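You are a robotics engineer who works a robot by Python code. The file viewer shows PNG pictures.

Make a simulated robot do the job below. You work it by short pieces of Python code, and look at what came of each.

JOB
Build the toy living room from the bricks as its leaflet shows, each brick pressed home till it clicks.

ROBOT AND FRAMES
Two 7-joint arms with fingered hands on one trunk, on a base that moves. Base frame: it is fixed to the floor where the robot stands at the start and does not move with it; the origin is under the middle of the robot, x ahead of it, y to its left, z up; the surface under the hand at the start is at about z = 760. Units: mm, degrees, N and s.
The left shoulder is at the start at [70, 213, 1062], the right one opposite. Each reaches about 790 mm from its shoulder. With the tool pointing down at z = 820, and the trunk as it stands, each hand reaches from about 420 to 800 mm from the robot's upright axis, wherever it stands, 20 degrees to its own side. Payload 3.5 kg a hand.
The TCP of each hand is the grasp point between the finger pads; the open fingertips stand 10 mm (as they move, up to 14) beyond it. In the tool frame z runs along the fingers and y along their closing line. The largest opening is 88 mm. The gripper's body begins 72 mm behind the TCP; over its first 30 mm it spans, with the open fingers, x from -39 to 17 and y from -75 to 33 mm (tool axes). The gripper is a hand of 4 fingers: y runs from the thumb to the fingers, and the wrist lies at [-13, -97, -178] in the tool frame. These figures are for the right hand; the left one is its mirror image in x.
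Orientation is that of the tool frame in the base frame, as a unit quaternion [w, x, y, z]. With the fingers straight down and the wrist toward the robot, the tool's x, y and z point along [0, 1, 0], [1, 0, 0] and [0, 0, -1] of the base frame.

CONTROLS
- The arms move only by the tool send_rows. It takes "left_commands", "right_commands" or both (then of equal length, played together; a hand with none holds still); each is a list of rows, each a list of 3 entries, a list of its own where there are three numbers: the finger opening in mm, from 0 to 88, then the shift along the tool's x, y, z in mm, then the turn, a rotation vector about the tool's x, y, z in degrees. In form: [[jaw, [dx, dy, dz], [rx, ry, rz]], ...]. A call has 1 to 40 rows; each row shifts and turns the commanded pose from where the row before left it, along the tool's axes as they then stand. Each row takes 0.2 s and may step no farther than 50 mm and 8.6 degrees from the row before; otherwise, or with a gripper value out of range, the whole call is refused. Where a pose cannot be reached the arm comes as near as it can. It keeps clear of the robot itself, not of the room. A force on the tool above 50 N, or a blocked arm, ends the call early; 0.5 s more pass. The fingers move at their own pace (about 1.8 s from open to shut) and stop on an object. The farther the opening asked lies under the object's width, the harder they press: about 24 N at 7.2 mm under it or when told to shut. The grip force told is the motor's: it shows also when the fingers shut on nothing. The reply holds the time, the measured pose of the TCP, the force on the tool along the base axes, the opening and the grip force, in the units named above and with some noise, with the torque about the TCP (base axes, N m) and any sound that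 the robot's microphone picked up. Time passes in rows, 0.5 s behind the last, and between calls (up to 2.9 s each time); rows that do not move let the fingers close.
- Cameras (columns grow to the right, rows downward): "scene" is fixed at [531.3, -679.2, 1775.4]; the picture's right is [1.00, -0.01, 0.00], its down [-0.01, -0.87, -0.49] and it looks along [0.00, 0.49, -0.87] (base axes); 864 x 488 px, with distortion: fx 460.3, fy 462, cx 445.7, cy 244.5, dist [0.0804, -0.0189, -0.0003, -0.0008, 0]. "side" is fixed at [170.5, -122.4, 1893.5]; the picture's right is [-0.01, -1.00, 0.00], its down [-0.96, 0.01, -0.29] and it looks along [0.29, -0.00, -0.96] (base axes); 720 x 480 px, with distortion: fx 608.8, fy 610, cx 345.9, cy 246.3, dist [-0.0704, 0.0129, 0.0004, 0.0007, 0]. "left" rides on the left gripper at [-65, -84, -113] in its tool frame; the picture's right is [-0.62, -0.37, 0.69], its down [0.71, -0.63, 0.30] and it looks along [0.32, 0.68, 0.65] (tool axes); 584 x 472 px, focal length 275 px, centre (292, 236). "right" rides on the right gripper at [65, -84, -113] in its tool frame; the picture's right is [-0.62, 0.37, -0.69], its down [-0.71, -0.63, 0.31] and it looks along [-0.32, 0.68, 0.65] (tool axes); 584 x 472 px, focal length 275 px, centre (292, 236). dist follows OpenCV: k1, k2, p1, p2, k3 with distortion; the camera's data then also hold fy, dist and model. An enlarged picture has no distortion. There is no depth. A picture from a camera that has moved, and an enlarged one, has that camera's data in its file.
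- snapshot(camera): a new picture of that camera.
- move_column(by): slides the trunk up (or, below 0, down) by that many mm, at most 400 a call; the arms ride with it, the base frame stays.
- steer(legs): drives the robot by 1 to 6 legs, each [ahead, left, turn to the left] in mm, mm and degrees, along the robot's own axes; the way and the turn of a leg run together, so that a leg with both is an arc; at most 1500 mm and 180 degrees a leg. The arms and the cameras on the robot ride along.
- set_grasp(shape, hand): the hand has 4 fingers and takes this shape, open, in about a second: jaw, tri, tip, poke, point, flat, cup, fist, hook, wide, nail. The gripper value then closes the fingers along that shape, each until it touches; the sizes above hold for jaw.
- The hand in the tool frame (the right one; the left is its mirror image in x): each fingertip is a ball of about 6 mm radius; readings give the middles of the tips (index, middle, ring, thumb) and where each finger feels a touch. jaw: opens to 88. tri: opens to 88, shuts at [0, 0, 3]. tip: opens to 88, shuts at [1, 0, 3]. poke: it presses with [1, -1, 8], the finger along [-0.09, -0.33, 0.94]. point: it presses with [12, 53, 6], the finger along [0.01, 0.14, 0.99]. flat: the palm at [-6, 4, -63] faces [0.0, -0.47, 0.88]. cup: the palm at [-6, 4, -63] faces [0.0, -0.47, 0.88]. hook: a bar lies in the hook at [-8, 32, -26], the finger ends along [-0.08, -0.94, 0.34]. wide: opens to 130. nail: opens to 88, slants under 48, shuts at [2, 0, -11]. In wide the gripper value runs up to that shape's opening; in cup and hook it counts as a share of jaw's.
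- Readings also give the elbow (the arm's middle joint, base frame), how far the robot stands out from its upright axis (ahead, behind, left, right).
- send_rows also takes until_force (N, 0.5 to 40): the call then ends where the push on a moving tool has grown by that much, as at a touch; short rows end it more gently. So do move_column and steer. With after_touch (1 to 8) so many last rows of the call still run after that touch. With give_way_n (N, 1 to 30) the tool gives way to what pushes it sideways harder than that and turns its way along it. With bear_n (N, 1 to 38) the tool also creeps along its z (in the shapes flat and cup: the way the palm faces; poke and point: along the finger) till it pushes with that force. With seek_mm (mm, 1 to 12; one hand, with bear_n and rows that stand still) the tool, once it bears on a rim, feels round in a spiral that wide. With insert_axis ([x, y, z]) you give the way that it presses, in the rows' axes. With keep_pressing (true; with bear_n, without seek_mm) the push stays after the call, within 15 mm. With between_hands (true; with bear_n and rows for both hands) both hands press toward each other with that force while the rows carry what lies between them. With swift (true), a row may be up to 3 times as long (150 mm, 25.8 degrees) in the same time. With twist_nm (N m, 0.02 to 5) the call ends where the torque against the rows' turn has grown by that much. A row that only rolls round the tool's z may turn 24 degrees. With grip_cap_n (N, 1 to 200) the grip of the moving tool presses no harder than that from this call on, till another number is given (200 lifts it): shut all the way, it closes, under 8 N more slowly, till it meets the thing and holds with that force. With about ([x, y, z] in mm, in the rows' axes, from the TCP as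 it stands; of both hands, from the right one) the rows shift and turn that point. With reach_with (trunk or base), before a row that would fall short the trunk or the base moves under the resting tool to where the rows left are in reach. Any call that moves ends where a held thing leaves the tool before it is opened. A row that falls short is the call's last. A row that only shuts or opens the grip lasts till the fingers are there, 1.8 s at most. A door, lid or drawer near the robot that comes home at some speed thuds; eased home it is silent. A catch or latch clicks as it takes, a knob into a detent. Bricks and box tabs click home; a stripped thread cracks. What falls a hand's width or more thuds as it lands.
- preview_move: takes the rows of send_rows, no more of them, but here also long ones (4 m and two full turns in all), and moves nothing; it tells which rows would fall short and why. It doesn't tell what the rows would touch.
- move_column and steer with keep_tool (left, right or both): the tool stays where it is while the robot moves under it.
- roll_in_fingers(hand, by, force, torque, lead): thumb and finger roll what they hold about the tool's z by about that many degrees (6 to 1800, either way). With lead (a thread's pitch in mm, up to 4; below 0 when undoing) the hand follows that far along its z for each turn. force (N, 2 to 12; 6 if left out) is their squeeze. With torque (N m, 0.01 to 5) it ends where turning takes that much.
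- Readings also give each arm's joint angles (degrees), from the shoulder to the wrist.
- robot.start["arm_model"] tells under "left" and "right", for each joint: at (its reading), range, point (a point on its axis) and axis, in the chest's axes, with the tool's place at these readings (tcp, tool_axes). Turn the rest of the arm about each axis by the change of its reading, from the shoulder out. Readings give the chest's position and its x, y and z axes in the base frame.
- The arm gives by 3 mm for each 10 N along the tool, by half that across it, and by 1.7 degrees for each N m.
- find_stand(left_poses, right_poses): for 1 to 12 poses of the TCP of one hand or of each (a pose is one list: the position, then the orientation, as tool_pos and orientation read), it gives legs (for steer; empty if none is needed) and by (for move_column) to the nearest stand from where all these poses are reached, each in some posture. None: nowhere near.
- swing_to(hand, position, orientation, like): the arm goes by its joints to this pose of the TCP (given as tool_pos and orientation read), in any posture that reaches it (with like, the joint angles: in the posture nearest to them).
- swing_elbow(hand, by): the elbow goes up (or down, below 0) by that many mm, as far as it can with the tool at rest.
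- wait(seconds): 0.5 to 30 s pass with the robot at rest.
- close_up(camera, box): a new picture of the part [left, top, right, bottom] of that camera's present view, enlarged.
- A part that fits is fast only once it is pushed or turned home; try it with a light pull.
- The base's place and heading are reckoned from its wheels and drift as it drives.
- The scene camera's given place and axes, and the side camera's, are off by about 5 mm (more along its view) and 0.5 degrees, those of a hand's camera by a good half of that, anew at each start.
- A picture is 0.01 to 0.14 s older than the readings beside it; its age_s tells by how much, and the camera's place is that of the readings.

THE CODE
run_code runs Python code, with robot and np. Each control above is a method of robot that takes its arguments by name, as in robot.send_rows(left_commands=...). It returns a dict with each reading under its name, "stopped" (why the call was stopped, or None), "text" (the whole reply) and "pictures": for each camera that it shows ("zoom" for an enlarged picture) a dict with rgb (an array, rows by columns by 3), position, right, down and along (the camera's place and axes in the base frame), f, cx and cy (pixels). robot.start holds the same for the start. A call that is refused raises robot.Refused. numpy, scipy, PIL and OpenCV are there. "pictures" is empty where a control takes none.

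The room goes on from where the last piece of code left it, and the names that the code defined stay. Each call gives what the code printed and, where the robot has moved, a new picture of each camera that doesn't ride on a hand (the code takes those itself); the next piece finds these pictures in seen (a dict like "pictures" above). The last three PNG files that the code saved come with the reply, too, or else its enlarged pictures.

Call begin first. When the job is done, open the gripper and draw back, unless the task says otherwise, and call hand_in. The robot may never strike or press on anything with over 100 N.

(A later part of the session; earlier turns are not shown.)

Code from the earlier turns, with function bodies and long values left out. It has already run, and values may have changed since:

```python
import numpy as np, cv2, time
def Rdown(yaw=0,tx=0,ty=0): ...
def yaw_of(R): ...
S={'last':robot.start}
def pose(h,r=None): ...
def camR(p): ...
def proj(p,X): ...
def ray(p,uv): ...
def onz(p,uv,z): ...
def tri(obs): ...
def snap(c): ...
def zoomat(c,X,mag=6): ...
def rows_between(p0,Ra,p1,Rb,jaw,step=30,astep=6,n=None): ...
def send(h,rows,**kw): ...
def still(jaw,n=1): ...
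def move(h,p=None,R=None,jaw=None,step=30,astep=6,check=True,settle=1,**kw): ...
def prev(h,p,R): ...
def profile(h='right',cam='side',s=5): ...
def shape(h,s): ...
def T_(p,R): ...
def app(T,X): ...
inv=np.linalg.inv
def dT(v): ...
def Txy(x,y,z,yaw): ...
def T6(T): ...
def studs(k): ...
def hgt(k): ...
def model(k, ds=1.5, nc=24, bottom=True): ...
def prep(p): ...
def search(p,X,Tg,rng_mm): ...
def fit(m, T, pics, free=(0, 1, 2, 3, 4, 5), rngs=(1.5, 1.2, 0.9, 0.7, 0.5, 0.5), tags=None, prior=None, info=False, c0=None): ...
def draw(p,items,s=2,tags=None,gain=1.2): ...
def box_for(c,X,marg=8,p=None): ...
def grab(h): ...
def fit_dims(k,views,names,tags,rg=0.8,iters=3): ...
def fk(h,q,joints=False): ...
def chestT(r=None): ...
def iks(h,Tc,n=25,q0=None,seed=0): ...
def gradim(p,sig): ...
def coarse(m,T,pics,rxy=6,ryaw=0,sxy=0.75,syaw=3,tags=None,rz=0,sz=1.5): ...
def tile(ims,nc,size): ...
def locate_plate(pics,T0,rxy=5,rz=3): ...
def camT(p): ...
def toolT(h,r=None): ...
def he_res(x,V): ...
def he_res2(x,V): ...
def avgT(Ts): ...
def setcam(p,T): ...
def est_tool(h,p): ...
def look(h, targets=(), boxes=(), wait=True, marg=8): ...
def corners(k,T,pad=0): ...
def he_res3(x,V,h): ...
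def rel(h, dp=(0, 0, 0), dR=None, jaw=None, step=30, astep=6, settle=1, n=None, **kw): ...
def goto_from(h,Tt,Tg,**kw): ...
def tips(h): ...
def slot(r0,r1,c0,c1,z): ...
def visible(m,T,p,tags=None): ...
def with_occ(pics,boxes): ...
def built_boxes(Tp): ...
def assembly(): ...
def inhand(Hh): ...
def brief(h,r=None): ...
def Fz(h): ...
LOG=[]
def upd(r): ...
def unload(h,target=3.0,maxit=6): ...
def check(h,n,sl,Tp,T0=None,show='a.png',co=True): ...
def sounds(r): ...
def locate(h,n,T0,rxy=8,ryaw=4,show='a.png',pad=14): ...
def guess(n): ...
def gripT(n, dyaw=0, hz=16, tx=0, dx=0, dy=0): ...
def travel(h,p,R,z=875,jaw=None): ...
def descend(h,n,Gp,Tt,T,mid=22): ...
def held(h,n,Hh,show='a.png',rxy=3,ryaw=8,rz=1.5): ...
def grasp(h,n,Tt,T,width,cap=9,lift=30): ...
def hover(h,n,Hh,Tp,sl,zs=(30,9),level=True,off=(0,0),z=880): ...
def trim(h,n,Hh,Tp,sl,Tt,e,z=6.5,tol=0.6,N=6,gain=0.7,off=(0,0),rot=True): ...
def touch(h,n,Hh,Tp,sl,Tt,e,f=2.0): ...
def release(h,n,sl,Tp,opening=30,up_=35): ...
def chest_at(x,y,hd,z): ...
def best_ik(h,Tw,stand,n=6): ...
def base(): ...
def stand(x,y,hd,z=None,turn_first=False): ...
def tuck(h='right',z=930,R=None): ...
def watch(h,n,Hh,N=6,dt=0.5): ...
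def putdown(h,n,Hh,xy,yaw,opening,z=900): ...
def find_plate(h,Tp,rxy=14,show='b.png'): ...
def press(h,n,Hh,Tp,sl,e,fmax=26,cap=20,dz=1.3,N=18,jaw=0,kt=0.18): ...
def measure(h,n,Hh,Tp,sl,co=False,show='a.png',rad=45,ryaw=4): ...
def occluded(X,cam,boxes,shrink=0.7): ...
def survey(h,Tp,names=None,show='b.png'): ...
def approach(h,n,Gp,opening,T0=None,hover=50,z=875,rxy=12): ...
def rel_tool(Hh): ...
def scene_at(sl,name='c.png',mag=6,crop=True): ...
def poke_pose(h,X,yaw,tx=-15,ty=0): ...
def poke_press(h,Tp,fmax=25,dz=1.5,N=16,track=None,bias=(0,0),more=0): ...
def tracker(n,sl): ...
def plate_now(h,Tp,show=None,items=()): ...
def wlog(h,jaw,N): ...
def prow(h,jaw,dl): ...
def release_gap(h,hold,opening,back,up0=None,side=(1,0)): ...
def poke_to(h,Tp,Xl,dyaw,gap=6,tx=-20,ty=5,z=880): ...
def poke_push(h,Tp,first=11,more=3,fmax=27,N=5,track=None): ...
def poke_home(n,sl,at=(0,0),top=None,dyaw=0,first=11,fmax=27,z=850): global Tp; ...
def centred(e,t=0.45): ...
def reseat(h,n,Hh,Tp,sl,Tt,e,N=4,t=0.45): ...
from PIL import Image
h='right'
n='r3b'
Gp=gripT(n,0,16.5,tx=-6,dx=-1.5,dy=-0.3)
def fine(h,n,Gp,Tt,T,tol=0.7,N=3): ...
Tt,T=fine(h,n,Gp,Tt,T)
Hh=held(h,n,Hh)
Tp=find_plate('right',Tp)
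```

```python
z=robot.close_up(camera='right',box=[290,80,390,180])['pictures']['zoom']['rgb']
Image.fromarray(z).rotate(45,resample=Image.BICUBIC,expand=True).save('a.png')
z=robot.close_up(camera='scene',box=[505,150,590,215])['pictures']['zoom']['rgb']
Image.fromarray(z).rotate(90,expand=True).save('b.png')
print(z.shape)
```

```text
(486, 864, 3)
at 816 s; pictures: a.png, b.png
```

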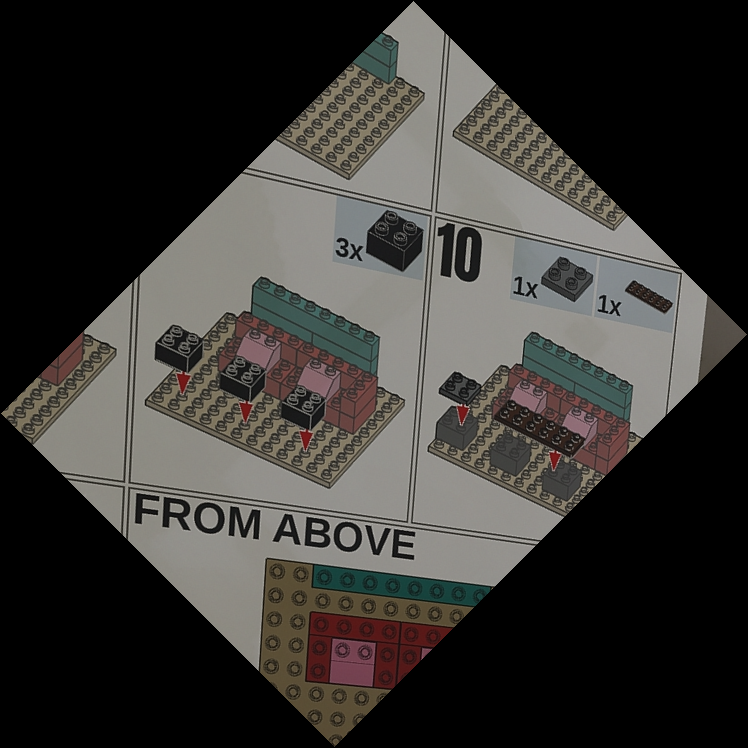

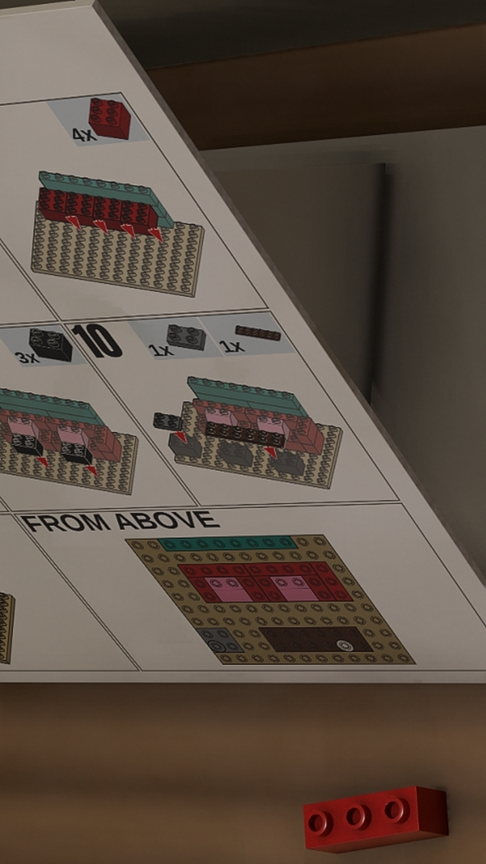

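```python
sl='a0'
Tt,Hh,Tp,e=hover(h,n,Hh,Tp,sl,zs=(45,26,9),off=(0,-4.5),z=890)
tips(h); rel_tool(Hh)
```

```text
brick in slot [-0.38 -4.24 44.49 -0.2   0.14 -0.35] scores 0.79 0.79 plate [515.96 106.79 759.63  -9.56]
right [525.5  25.9 807.2] yaw -9.50 tilt [-3.39  0.28] F [0.6, -0.5, 0.5] w 41.4 gf 8.1  
brick in slot [ 0.64 -4.61 24.71  0.42  0.38  0.03] scores 0.80 0.78 plate [516.12 105.82 759.92  -9.45]
right [526.   25.7 791.6] yaw -9.57 tilt [-3.86 -0.41] F [-0.1, -0.1, -0.9] w 41.4 gf 7.5  
brick in slot [ 0.15 -4.52 10.06 -0.18 -0.07  0.07] scores 0.77 0.80 plate [516.32 105.47 758.84  -9.55]
  tips [[0.0, 27.2, 2.9], [-6.5, -2.5, -49.4], [-20.5, -3.6, -54.3], [-0.1, -26.9, 3.4]] ['right_touch: [[0.2, 25.0, 3.0], -, -, [-0.4, -22.7, 3.3]]']
tool in brick [-1.58 -1.34 15.78] lean [-3.83 -0.13  0.05]
at 823 s; pictures: scene, side, a.png
```

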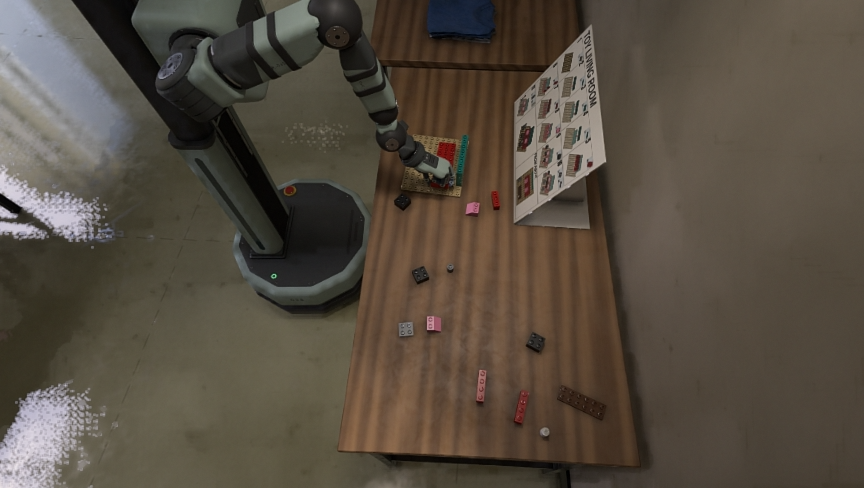

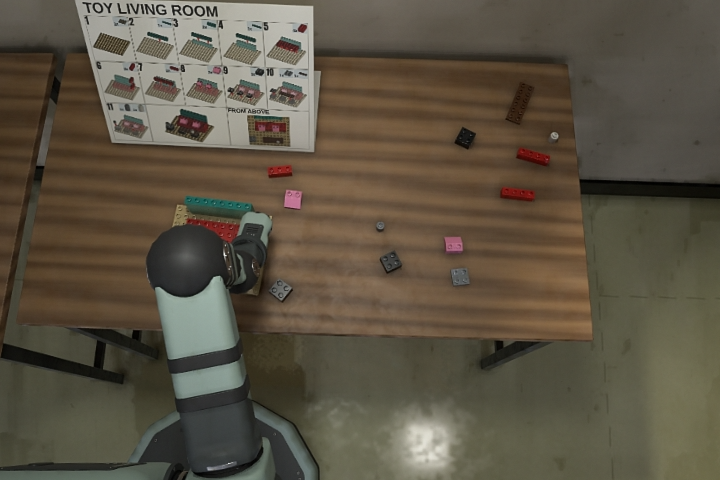

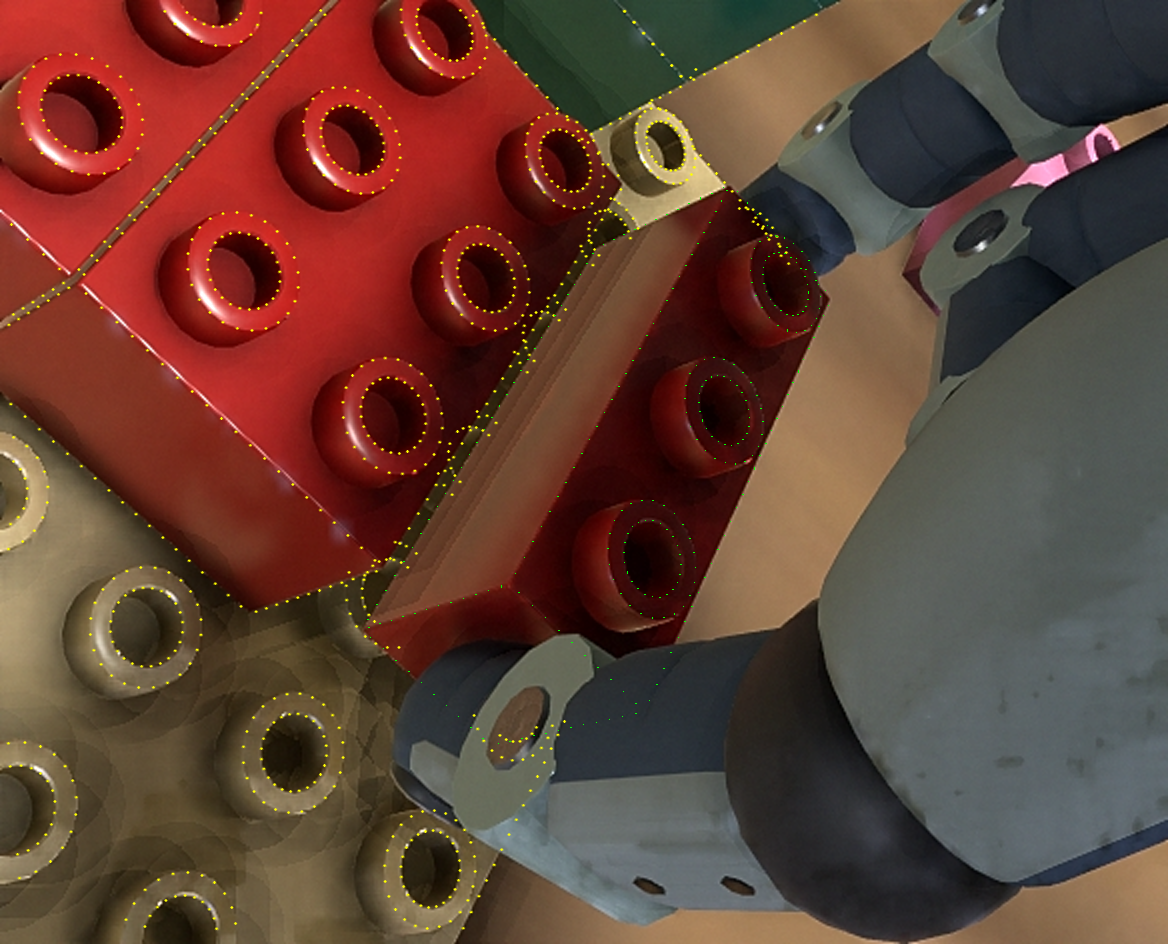

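```python
Tt,Hh,Tp,e=trim(h,n,Hh,Tp,sl,Tt,e,z=6.5,off=(0,-0.3),tol=0.5,gain=0.6); brief(h); tips(h)
Tt,Hh,Tp,e=touch(h,n,Hh,Tp,sl,Tt,e)
Tt,Hh,Tp,e=reseat(h,n,Hh,Tp,sl,Tt,e); tips(h); print(centred(e))
```

```text
brick in slot [ 0.46 -1.77  8.44  0.63 -0.15  0.23] scores 0.72 0.80 plate [516.12 105.84 758.82  -9.56]
brick in slot [-1.06 -0.97  7.06  0.7   0.11  0.06] scores 0.75 0.80 plate [515.57 106.08 759.77  -9.51]
brick in slot [-0.49 -0.13  7.07  0.88  0.19 -0.05] scores 0.72 0.80 plate [516.49 106.68 758.95  -9.55]
right [526.8  29.4 788.4] yaw -9.57 tilt [-3.86 -0.41] F [0.06, -0.1, -0.12] w 41.4 gf 7.7  
  tips [[0.0, 27.2, 2.9], [-6.5, -2.5, -49.4], [-20.5, -3.6, -54.3], [-0.1, -26.9, 3.4]] ['right_touch: [[0.8, 24.8, 2.9], -, -, [0.0, -23.1, 2.7]]']
right [527.2  30.1 784.1] yaw -9.57 tilt [-3.86 -0.41] F [-0.2, 0.1, 1.1] w 41.3 gf 8.3 STOP: stopped in row 10 (right hand): the force on the tool changed by as much as was asked; the 
brick in slot [ 0.07  0.39  3.27  1.74 -0.08  0.18] scores 0.70 0.78 plate [516.18 106.75 759.12  -9.56]
  tips [[0.0, 27.2, 2.9], [-6.5, -2.5, -49.4], [-20.5, -3.6, -54.3], [-0.1, -26.9, 3.4]] ['right_touch: [[-0.4, 24.8, 3.6], -, -, [-0.1, -22.7, 2.9]]']
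True
at 829 s; pictures: scene, side, a.png
```

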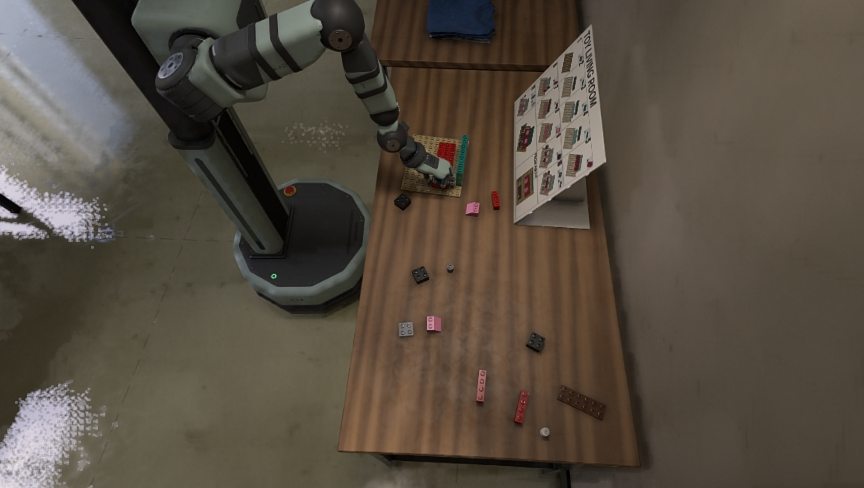

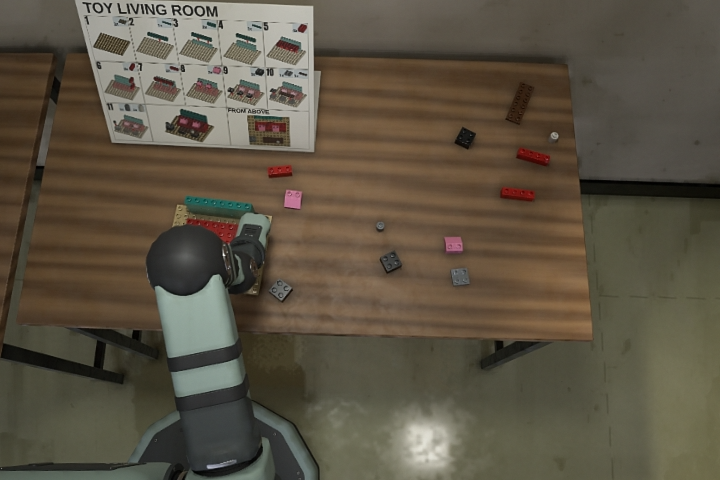

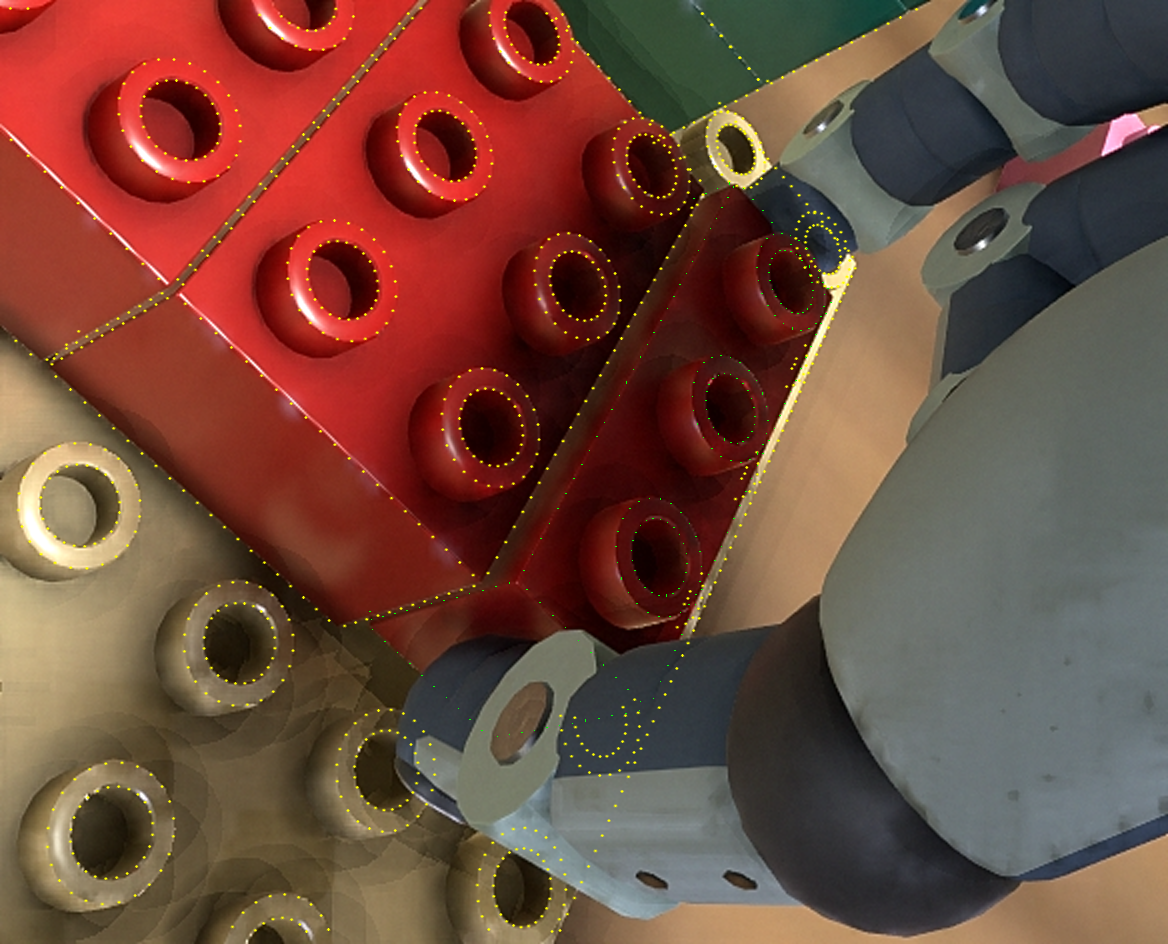

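```python
Tt,Hh,Tp,e,ok=press(h,n,Hh,Tp,sl,e,fmax=13,cap=14,dz=1.2,N=8,kt=0.25); print(ok); tips(h)
```

```text
right [527.6  30.  783.8] yaw -9.57 tilt [-3.86 -0.41] F [-1.08, -0.15, 1.33] w 41.3 gf 9.8  
brick in slot [-0.04  0.44  3.34  2.17  0.29 -0.  ] scores 0.66 0.78 plate [516.48 106.64 759.18  -9.48]
right [526.8  29.9 782.3] yaw -9.57 tilt [-4.02 -0.4 ] F [-0.78, -0.38, 3.03] w 41.3 gf 9.9  
brick in slot [-0.12  0.6   3.42  1.28  0.26 -0.19] scores 0.70 0.78 plate [516.35 105.94 758.36  -9.42]
right [526.9  30.3 781.8] yaw -9.57 tilt [-4.09 -0.31] F [-0.4, -0.56, 4.88] w 41.3 gf 9.8  
brick in slot [-0.02  0.41  3.12 -0.23  0.24 -0.19] scores 0.71 0.77 plate [516.07 106.28 757.96  -9.39]
right [526.8  30.6 782.7] yaw -9.57 tilt [-4.09 -0.31] F [-0.96, -0.92, 6.22] w 41.4 gf 10.7  
brick in slot [ 0.22  0.28  2.57 -0.1   0.37 -0.17] scores 0.72 0.77 plate [516.36 105.73 759.33  -9.31]
right [526.4  30.2 782.5] yaw -9.57 tilt [-4.25 -0.29] F [-0.92, -0.32, 7.3] w 40.6 gf 13.4  
brick in slot [ 0.15  0.33  2.42  1.39  0.68 -0.36] scores 0.75 0.78 plate [516.08 105.92 759.73  -9.42]
right [526.9  30.4 782.2] yaw -9.57 tilt [-4.18 -0.38] F [-1.27, -0.64, 10.03] w 40.3 gf 13.7  
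brick in slot [ 0.2   0.36  2.27  0.7   0.53 -0.1 ] scores 0.73 0.77 plate [516.77 105.88 759.46  -9.36]
right [527.9  30.5 783. ] yaw -9.57 tilt [-4.18 -0.38] F [-0.51, -1.17, 12.04] w 40.3 gf 13.8  
brick in slot [ 0.    0.47  2.41  0.29  0.51 -0.07] scores 0.72 0.78 plate [517.35 105.77 759.89  -9.36]
right [528.3  30.7 782.9] yaw -9.49 tilt [-4.   -0.24] F [-2.03, -1.69, 16.29] w 40.2 gf 14.3  
brick in slot [ 0.22  0.3   2.07 -0.24  0.61  0.01] scores 0.74 0.77 plate [517.   105.55 760.1   -9.36]
False
  tips [[0.0, 27.1, 2.9], [-6.5, -2.5, -49.4], [-20.5, -3.6, -54.3], [0.4, -27.2, 2.7]] ['right_touch: [[-1.4, 25.8, 3.5], -, -, [1.2, -25.4, 5.2]]']
at 841 s; pictures: scene, side, a.png
```

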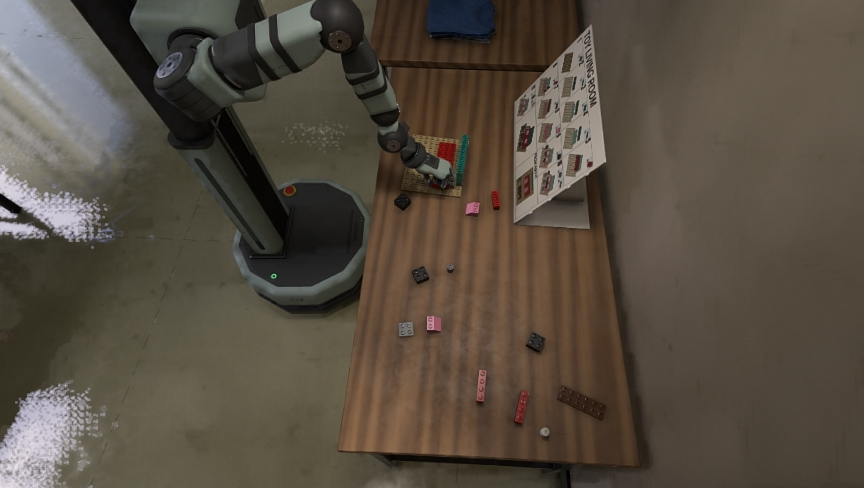

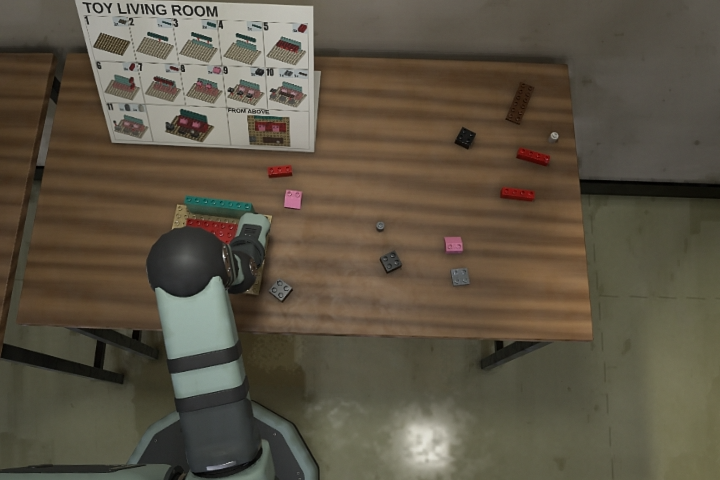

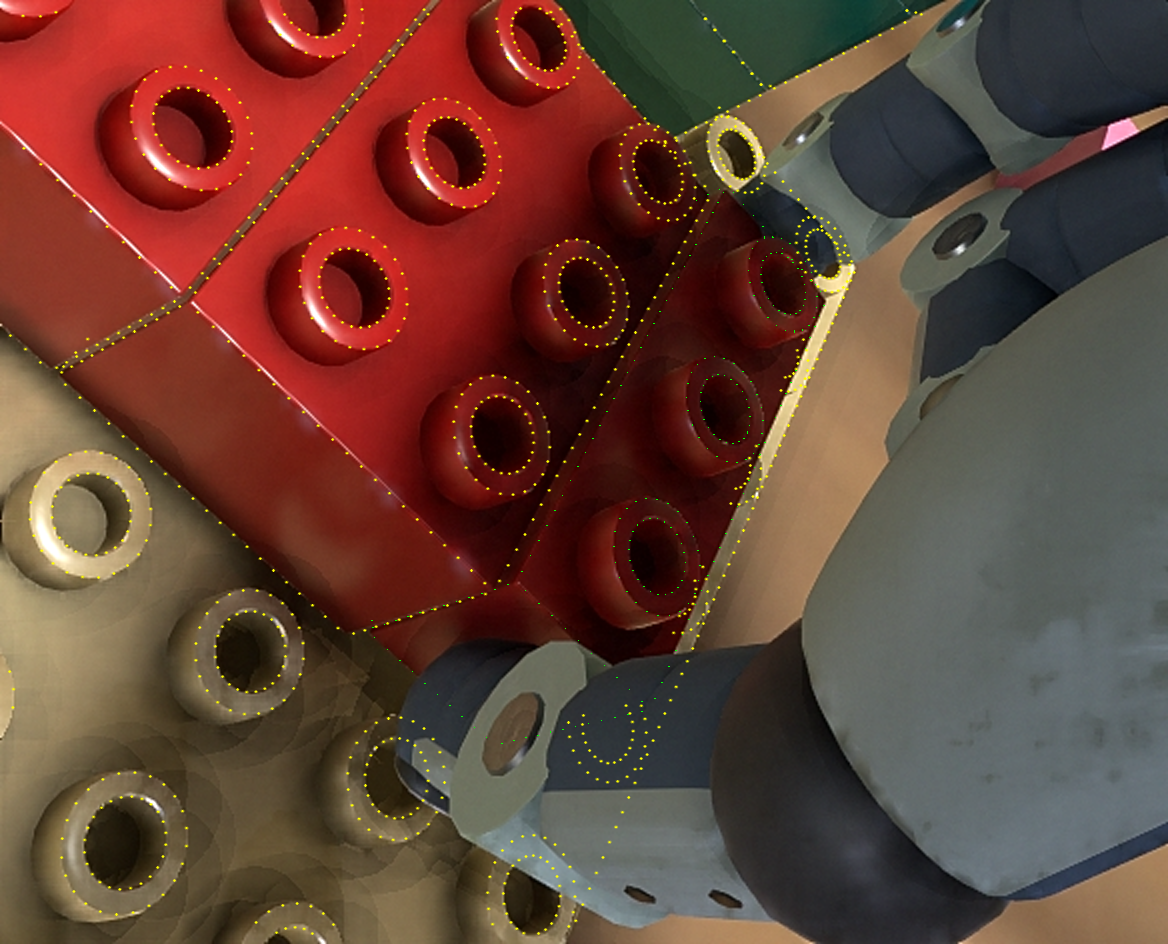

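```python
n0=len(LOG)
for i in range(3):
    F=Fz(h); d=np.clip(F[:2]*0.3,-0.7,0.7)
    rel(h,[d[0],d[1],-0.5],settle=3); brief(h)
    Tt,T,Tp,e=measure(h,n,Hh,Tp,sl,co=True); Hh=inv(Tt)@T
    if len(LOG)>n0 or Fz(h)[2]>20: break
tips(h); print(LOG[n0:])
```

```text
right [528.2  30.4 782.9] yaw -9.49 tilt [-3.92 -0.16] F [-1.86, -0.82, 16.57] w 40.3 gf 13.9  
brick in slot [-1.42  1.27  3.39  0.56  1.53 -0.62] scores 0.70 0.78 plate [517.02 105.59 760.18  -9.36]
right [527.9  30.6 783. ] yaw -9.49 tilt [-3.92 -0.16] F [-0.42, -0.3, 18.02] w 40.6 gf 14.6  
brick in slot [-0.62  0.81  2.71  0.61  1.01 -0.35] scores 0.73 0.78 plate [517.09 105.58 760.1   -9.39]
right [527.9  30.6 783. ] yaw -9.58 tilt [-4.15 -0.06] F [-0.35, -0.09, 18.4] w 40.6 gf 13.9  
brick in slot [ 0.07  0.42  2.14  0.57  0.59 -0.11] scores 0.71 0.78 plate [517.1  105.58 760.09  -9.39]
  tips [[0.0, 27.1, 2.9], [-6.5, -2.5, -49.4], [-20.5, -3.6, -54.3], [-0.8, -26.2, 2.0]] ['right_touch: [[0.3, 24.8, 2.9], -, -, [1.2, -26.5, 6.5]]']
[]
at 845 s; pictures: scene, side, a.png
```

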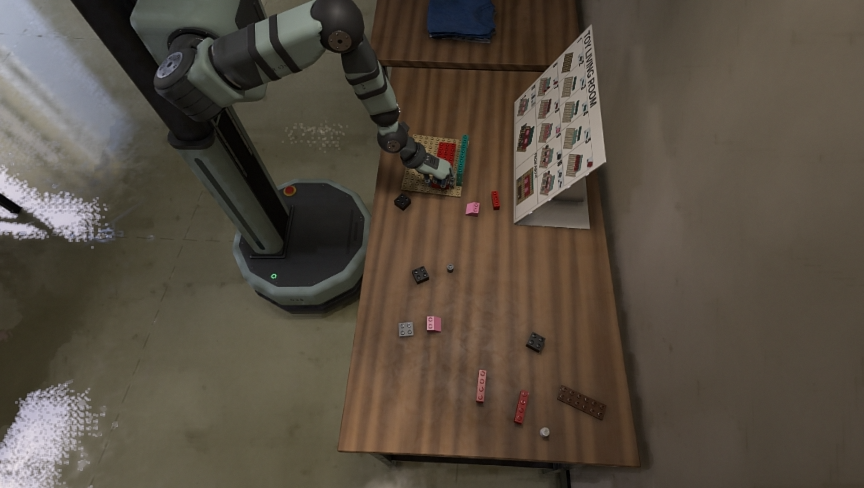

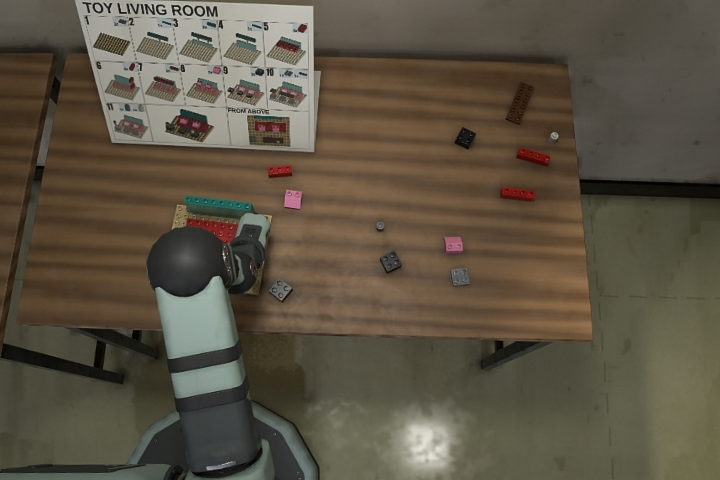

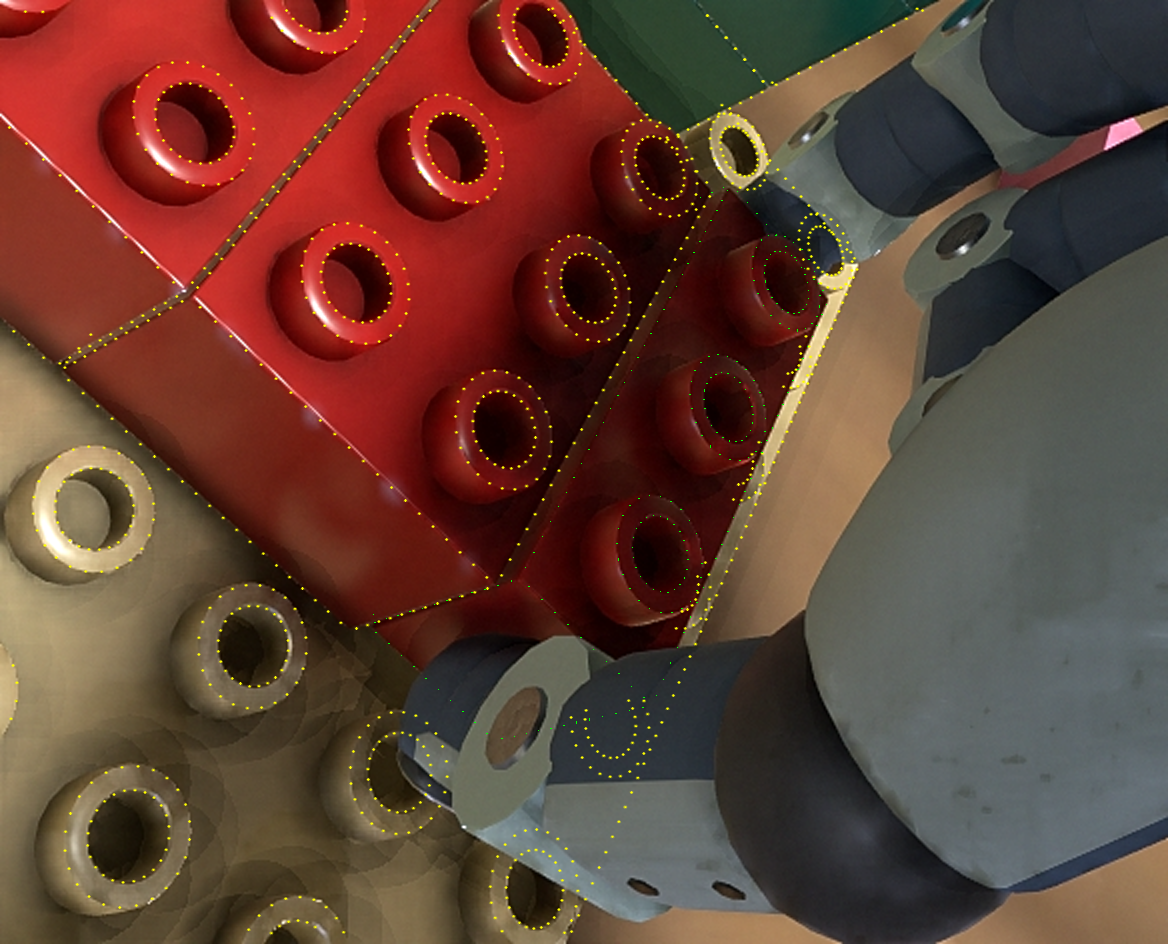

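```python
unload(h,target=2.0); tips(h)
release_gap(h,0,51,0.5,side=(0.2,1))
Tt,T,Tp,e=check(h,n,sl,Tp); print(LOG[-3:])
```

```text
right [527.5  30.5 783.5] yaw -9.58 tilt [-4.08 -0.15] F [1.44, 0.2, 2.88] w 40.4 gf 13.8  
  tips [[0.0, 27.1, 2.9], [-6.5, -2.5, -49.4], [-20.5, -3.6, -54.3], [-0.8, -26.2, 2.0]] ['right_touch: [[-0.8, 25.1, 2.2], -, -, [0.1, -23.2, 2.4]]']
right [525.4  30.9 781.4] yaw -9.48 tilt [-3.93 -0.32] F [-0.29, 0.2, 0.01] w 52.8 gf 0.0  
  tips [[0.3, 32.1, 3.0], [-7.2, -2.5, -46.3], [-21.4, -4.6, -52.2], [0.8, -33.3, 2.9]] []
right [521.1  22.9 828.7] yaw -9.49 tilt [-4.   -0.24] F [-0.5, 0.1, 0.4] w 51.9 gf 0.0  
  tips [[0.3, 32.1, 3.0], [-8.4, -3.2, -40.1], [-20.9, -6.2, -47.7], [0.8, -33.3, 2.9]] []
brick in slot [ 0.09  0.34  2.    0.72  0.56 -0.09] scores 0.82 0.79 plate [515.39 106.31 759.48  -9.48]
[(640.0, ['heard: click']), (702.3, ['heard: click']), (768.5, ['heard: click'])]
at 852 s; pictures: scene, side, a.png
```

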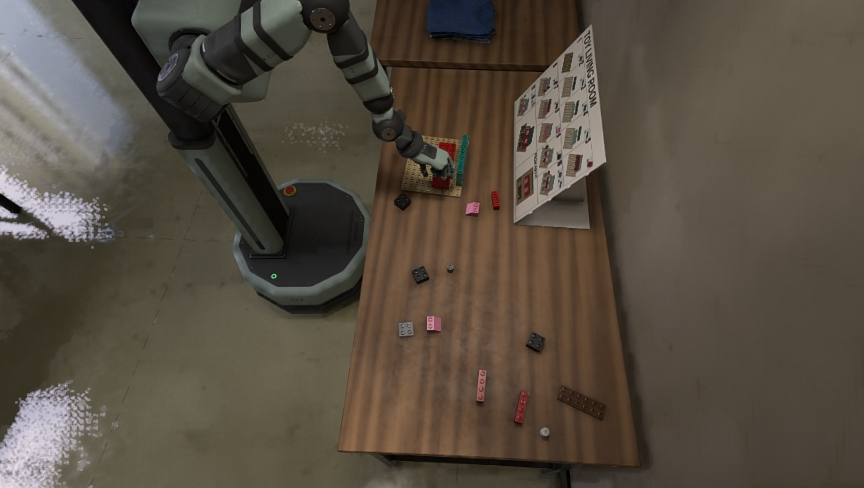

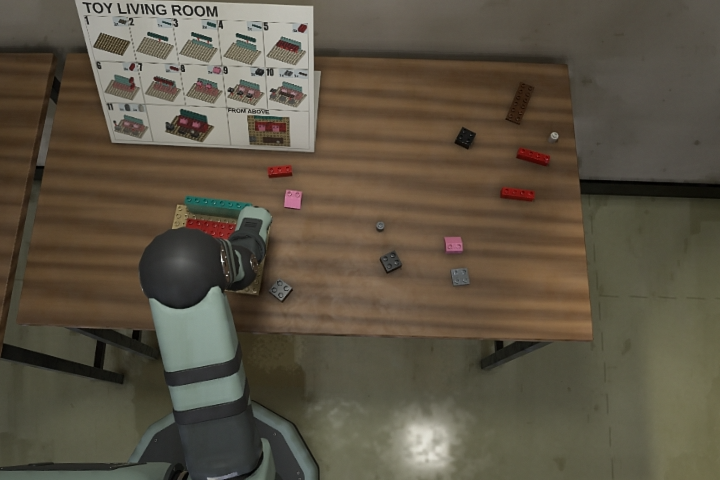

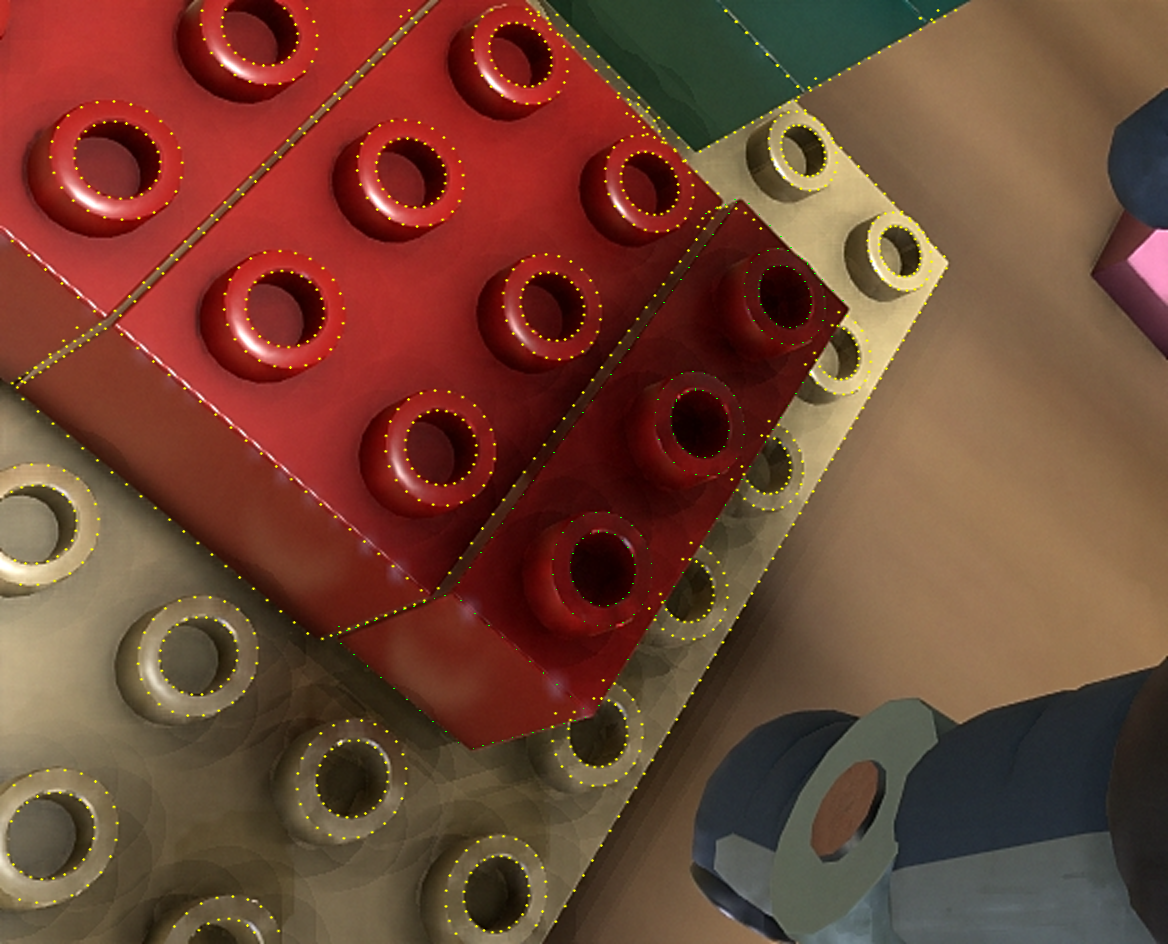

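```python
ok=poke_home(n,sl,at=(0,0),top=19.2+4+2,first=7,fmax=20,z=860); print(ok)
```

```text
plate [516.57 106.   759.27  -9.42] 0.79 index tip in plate [ 23.04 -72.9   50.41]
plate [515.65 106.28 759.3   -9.44] 0.79 index tip in plate [ 24.22 -73.2   41.01]
plate [515.48 106.24 758.47  -9.43] 0.76 index tip in plate [ 25.01 -71.58  40.04]
plate [515.9  106.46 759.17  -9.45] 0.76 index tip in plate [ 24.13 -73.01  39.5 ]
plate [515.97 105.89 759.09  -9.4 ] 0.76 index tip in plate [ 23.87 -71.23  39.98]
right [528.4  30.5 799.1] yaw -9.50 tilt [-20.13   4.7 ] F [-0.5, 0.7, 2.9] w 0.0 gf 0.0 STOP: stopped in row 8 (right hand): the force on the tool changed by as much as was asked; the  
  tips [[1.9, -0.3, 3.1], [-8.0, -3.0, -39.7], [-21.1, -6.1, -47.4], [5.3, -3.8, -34.0]] ['right_touch: [[1.9, -1.0, 7.5], -, -, -]']
  ** t=867.7 ['heard: click']
right [527.5  30.9 795.4] yaw -9.36 tilt [-20.37   4.77] F [-0.29, -0.21, 8.63] w 0.0 gf 0.1  ['heard: click']
  tips [[1.7, 0.0, 2.1], [-8.0, -3.0, -39.7], [-21.1, -6.1, -47.4], [6.2, -2.7, -34.8]] ['right_touch: [[2.3, -2.2, 4.9], -, -, -]']
right [528.3  31.8 840.9] yaw -9.40 tilt [-19.97   4.67] F [-1.2, 0.6, -0.6] w 0.0 gf 0.1  
plate [515.91 106.33 759.65  -9.37] 0.85 index tip in plate [ 24.02 -70.52  79.61]
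       a0 [ 0.72 -0.14 -0.72  0.41 -0.11 -0.1 ] 0.76
[['heard: click']]
True
at 869 s; pictures: scene, side, a.png
```

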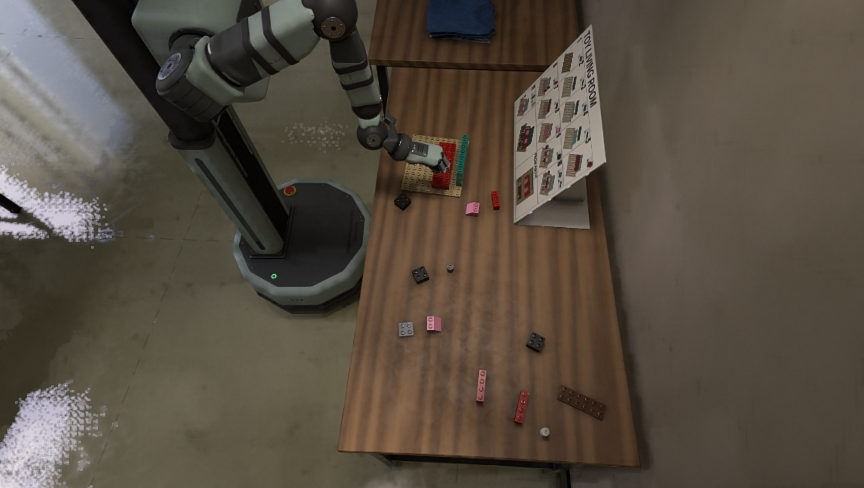

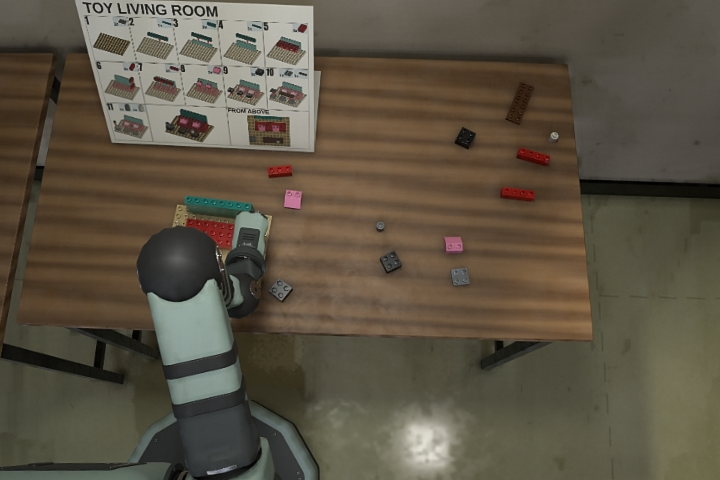

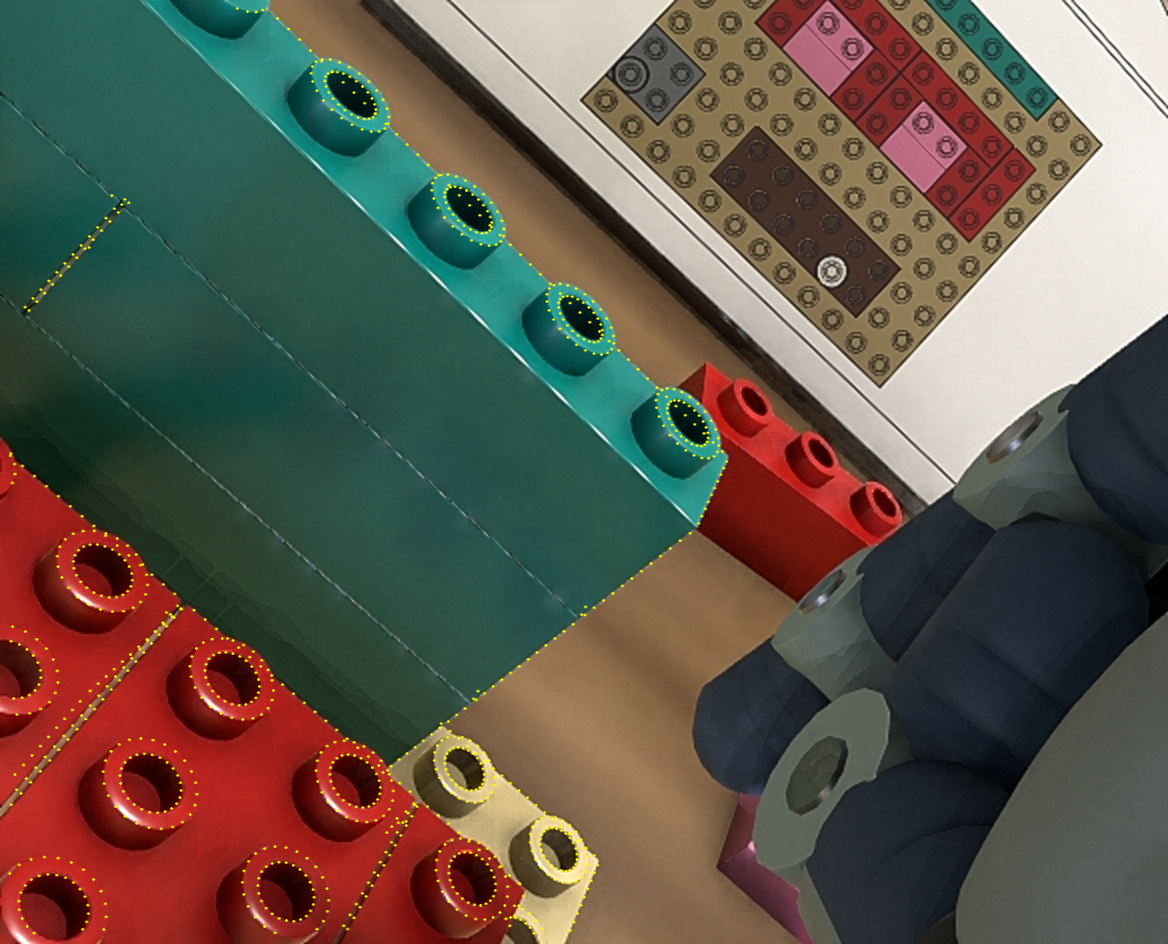

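```python
n='r3a'; sl='a1'
move(h,[540,10,880],Rdown(0,-5))
shape(h,'tri'); send(h,still(36,6)); tips(h)
OFF=np.array([-2.,-14.])
Gp=gripT(n,90,16.5,tx=-3)
print(T6(guess(n)@Gp))
Tt,T=approach(h,n,Gp,36,z=880,rxy=12); brief(h)
```

```text
tips [[6.9, 23.4, 2.6], [-7.0, 23.9, 3.4], [-20.9, -6.1, -46.1], [0.0, -25.1, 3.1]] []
[668.79 -11.23 775.8  177.     0.    95.06]
r3a at [672.15 -17.8  759.31   0.     0.   -86.26] scores 0.34 0.62
offset from survey [  1.36 -20.58] joints [109.5, 0.6, -5.0, 71.8, -8.8, 2.6, -3.8]
right [670.7 -10.  823.8] yaw 5.35 tilt [-3.08  0.02] F [0.46, -0.38, 0.13] w 35.7 gf 0.1
at 877 s; pictures: scene, side, a.png
```

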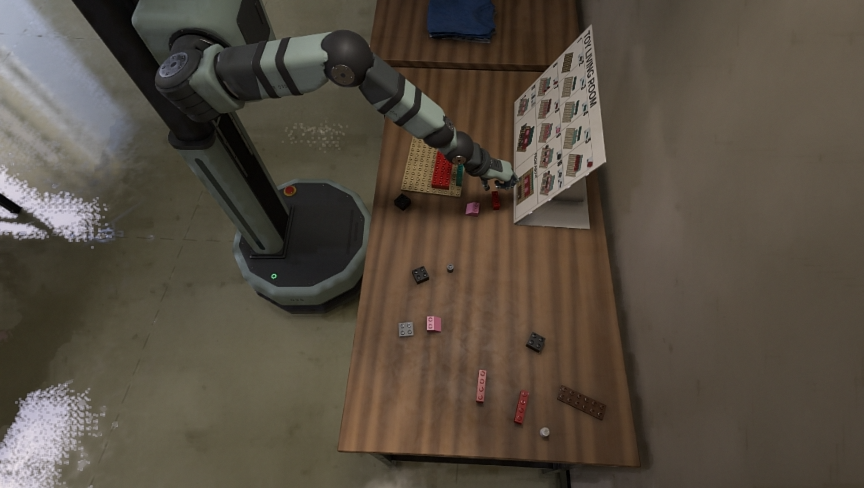

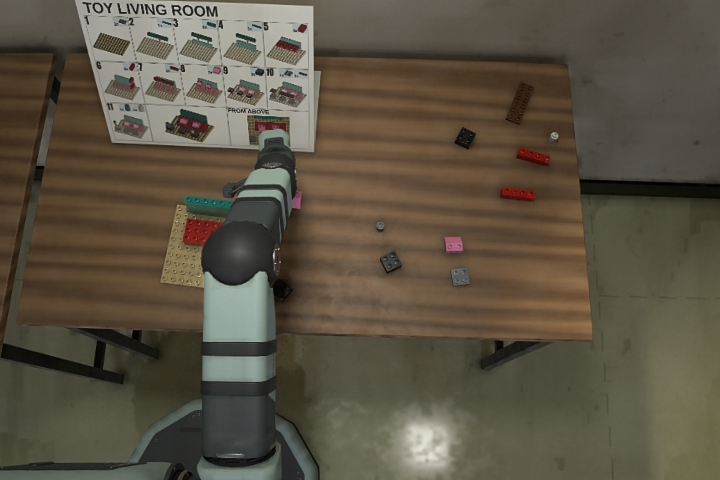

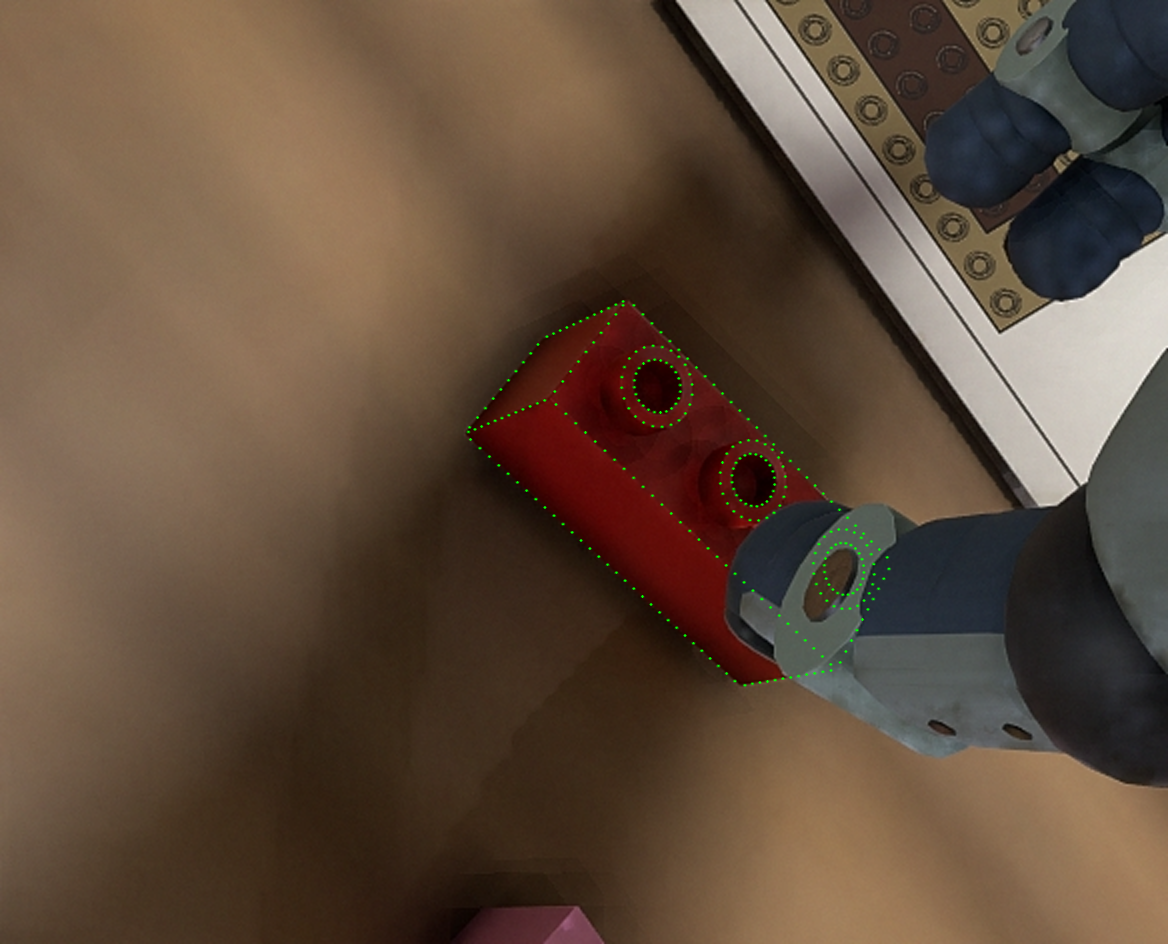

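```python
OFF=np.array([1.,-20.])
Gp=gripT(n,90,17,tx=-3,dy=0.5)
send(h,still(32,2))
Tt,T=descend(h,n,Gp,Tt,T)
Tt,T=fine(h,n,Gp,Tt,T,tol=0.9)
Hh=grasp(h,n,Tt,T,16,cap=8); rel_tool(Hh); tips(h)
```

```text
r3a at [671.35 -18.16 759.35   0.     0.   -86.42] scores 0.34 0.68
right [671.8 -18.4 776.6] yaw 3.66 tilt [-3.23 -0.27] F [0.7, 0.0, -0.2] w 32.3 gf 0.1  
r3a at [670.45 -18.31 758.78   0.     0.   -86.49] scores 0.31 0.64
grip error (brick frame) [ 0.03 -0.15  0.48]
right [671.5 -18.4 776.6] yaw 3.50 tilt [-3.15 -0.34] F [0.16, 0.04, 0.09] w 13.0 gf 8.3  
  tips [[7.5, 11.0, 2.9], [-8.3, 12.0, 3.1], [-21.1, -5.9, -54.7], [0.2, -12.1, 2.9]] ['right_touch: [[7.2, 7.2, 2.6], [-8.6, 6.7, 2.8], -, [0.1, -7.9, 2.0]]']
held [670.81 -18.3  759.32  -0.02   0.37 -86.69] score 0.60 tool in brick [-0.09 -0.01 17.  ]
right [671.5 -18.2 806.7] yaw 3.66 tilt [-3.23 -0.27] F [-0.1, 0.2, -0.9] w 13.0 gf 7.7  
held [671.03 -18.43 788.5   -0.05   0.41 -86.74] score 0.60 tool in brick [-0.1  -0.13 17.11]
tool in brick [-0.1  -0.13 17.11] lean [ -2.99   1.9  -90.3 ]
  tips [[7.5, 11.0, 2.9], [-8.3, 12.0, 3.1], [-20.9, -4.2, -54.5], [0.2, -12.1, 2.9]] ['right_touch: [[7.0, 7.6, 3.0], [-7.5, 7.1, 2.4], -, [-0.1, -8.3, 1.9]]']
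at 886 s; pictures: scene, side, a.png
```

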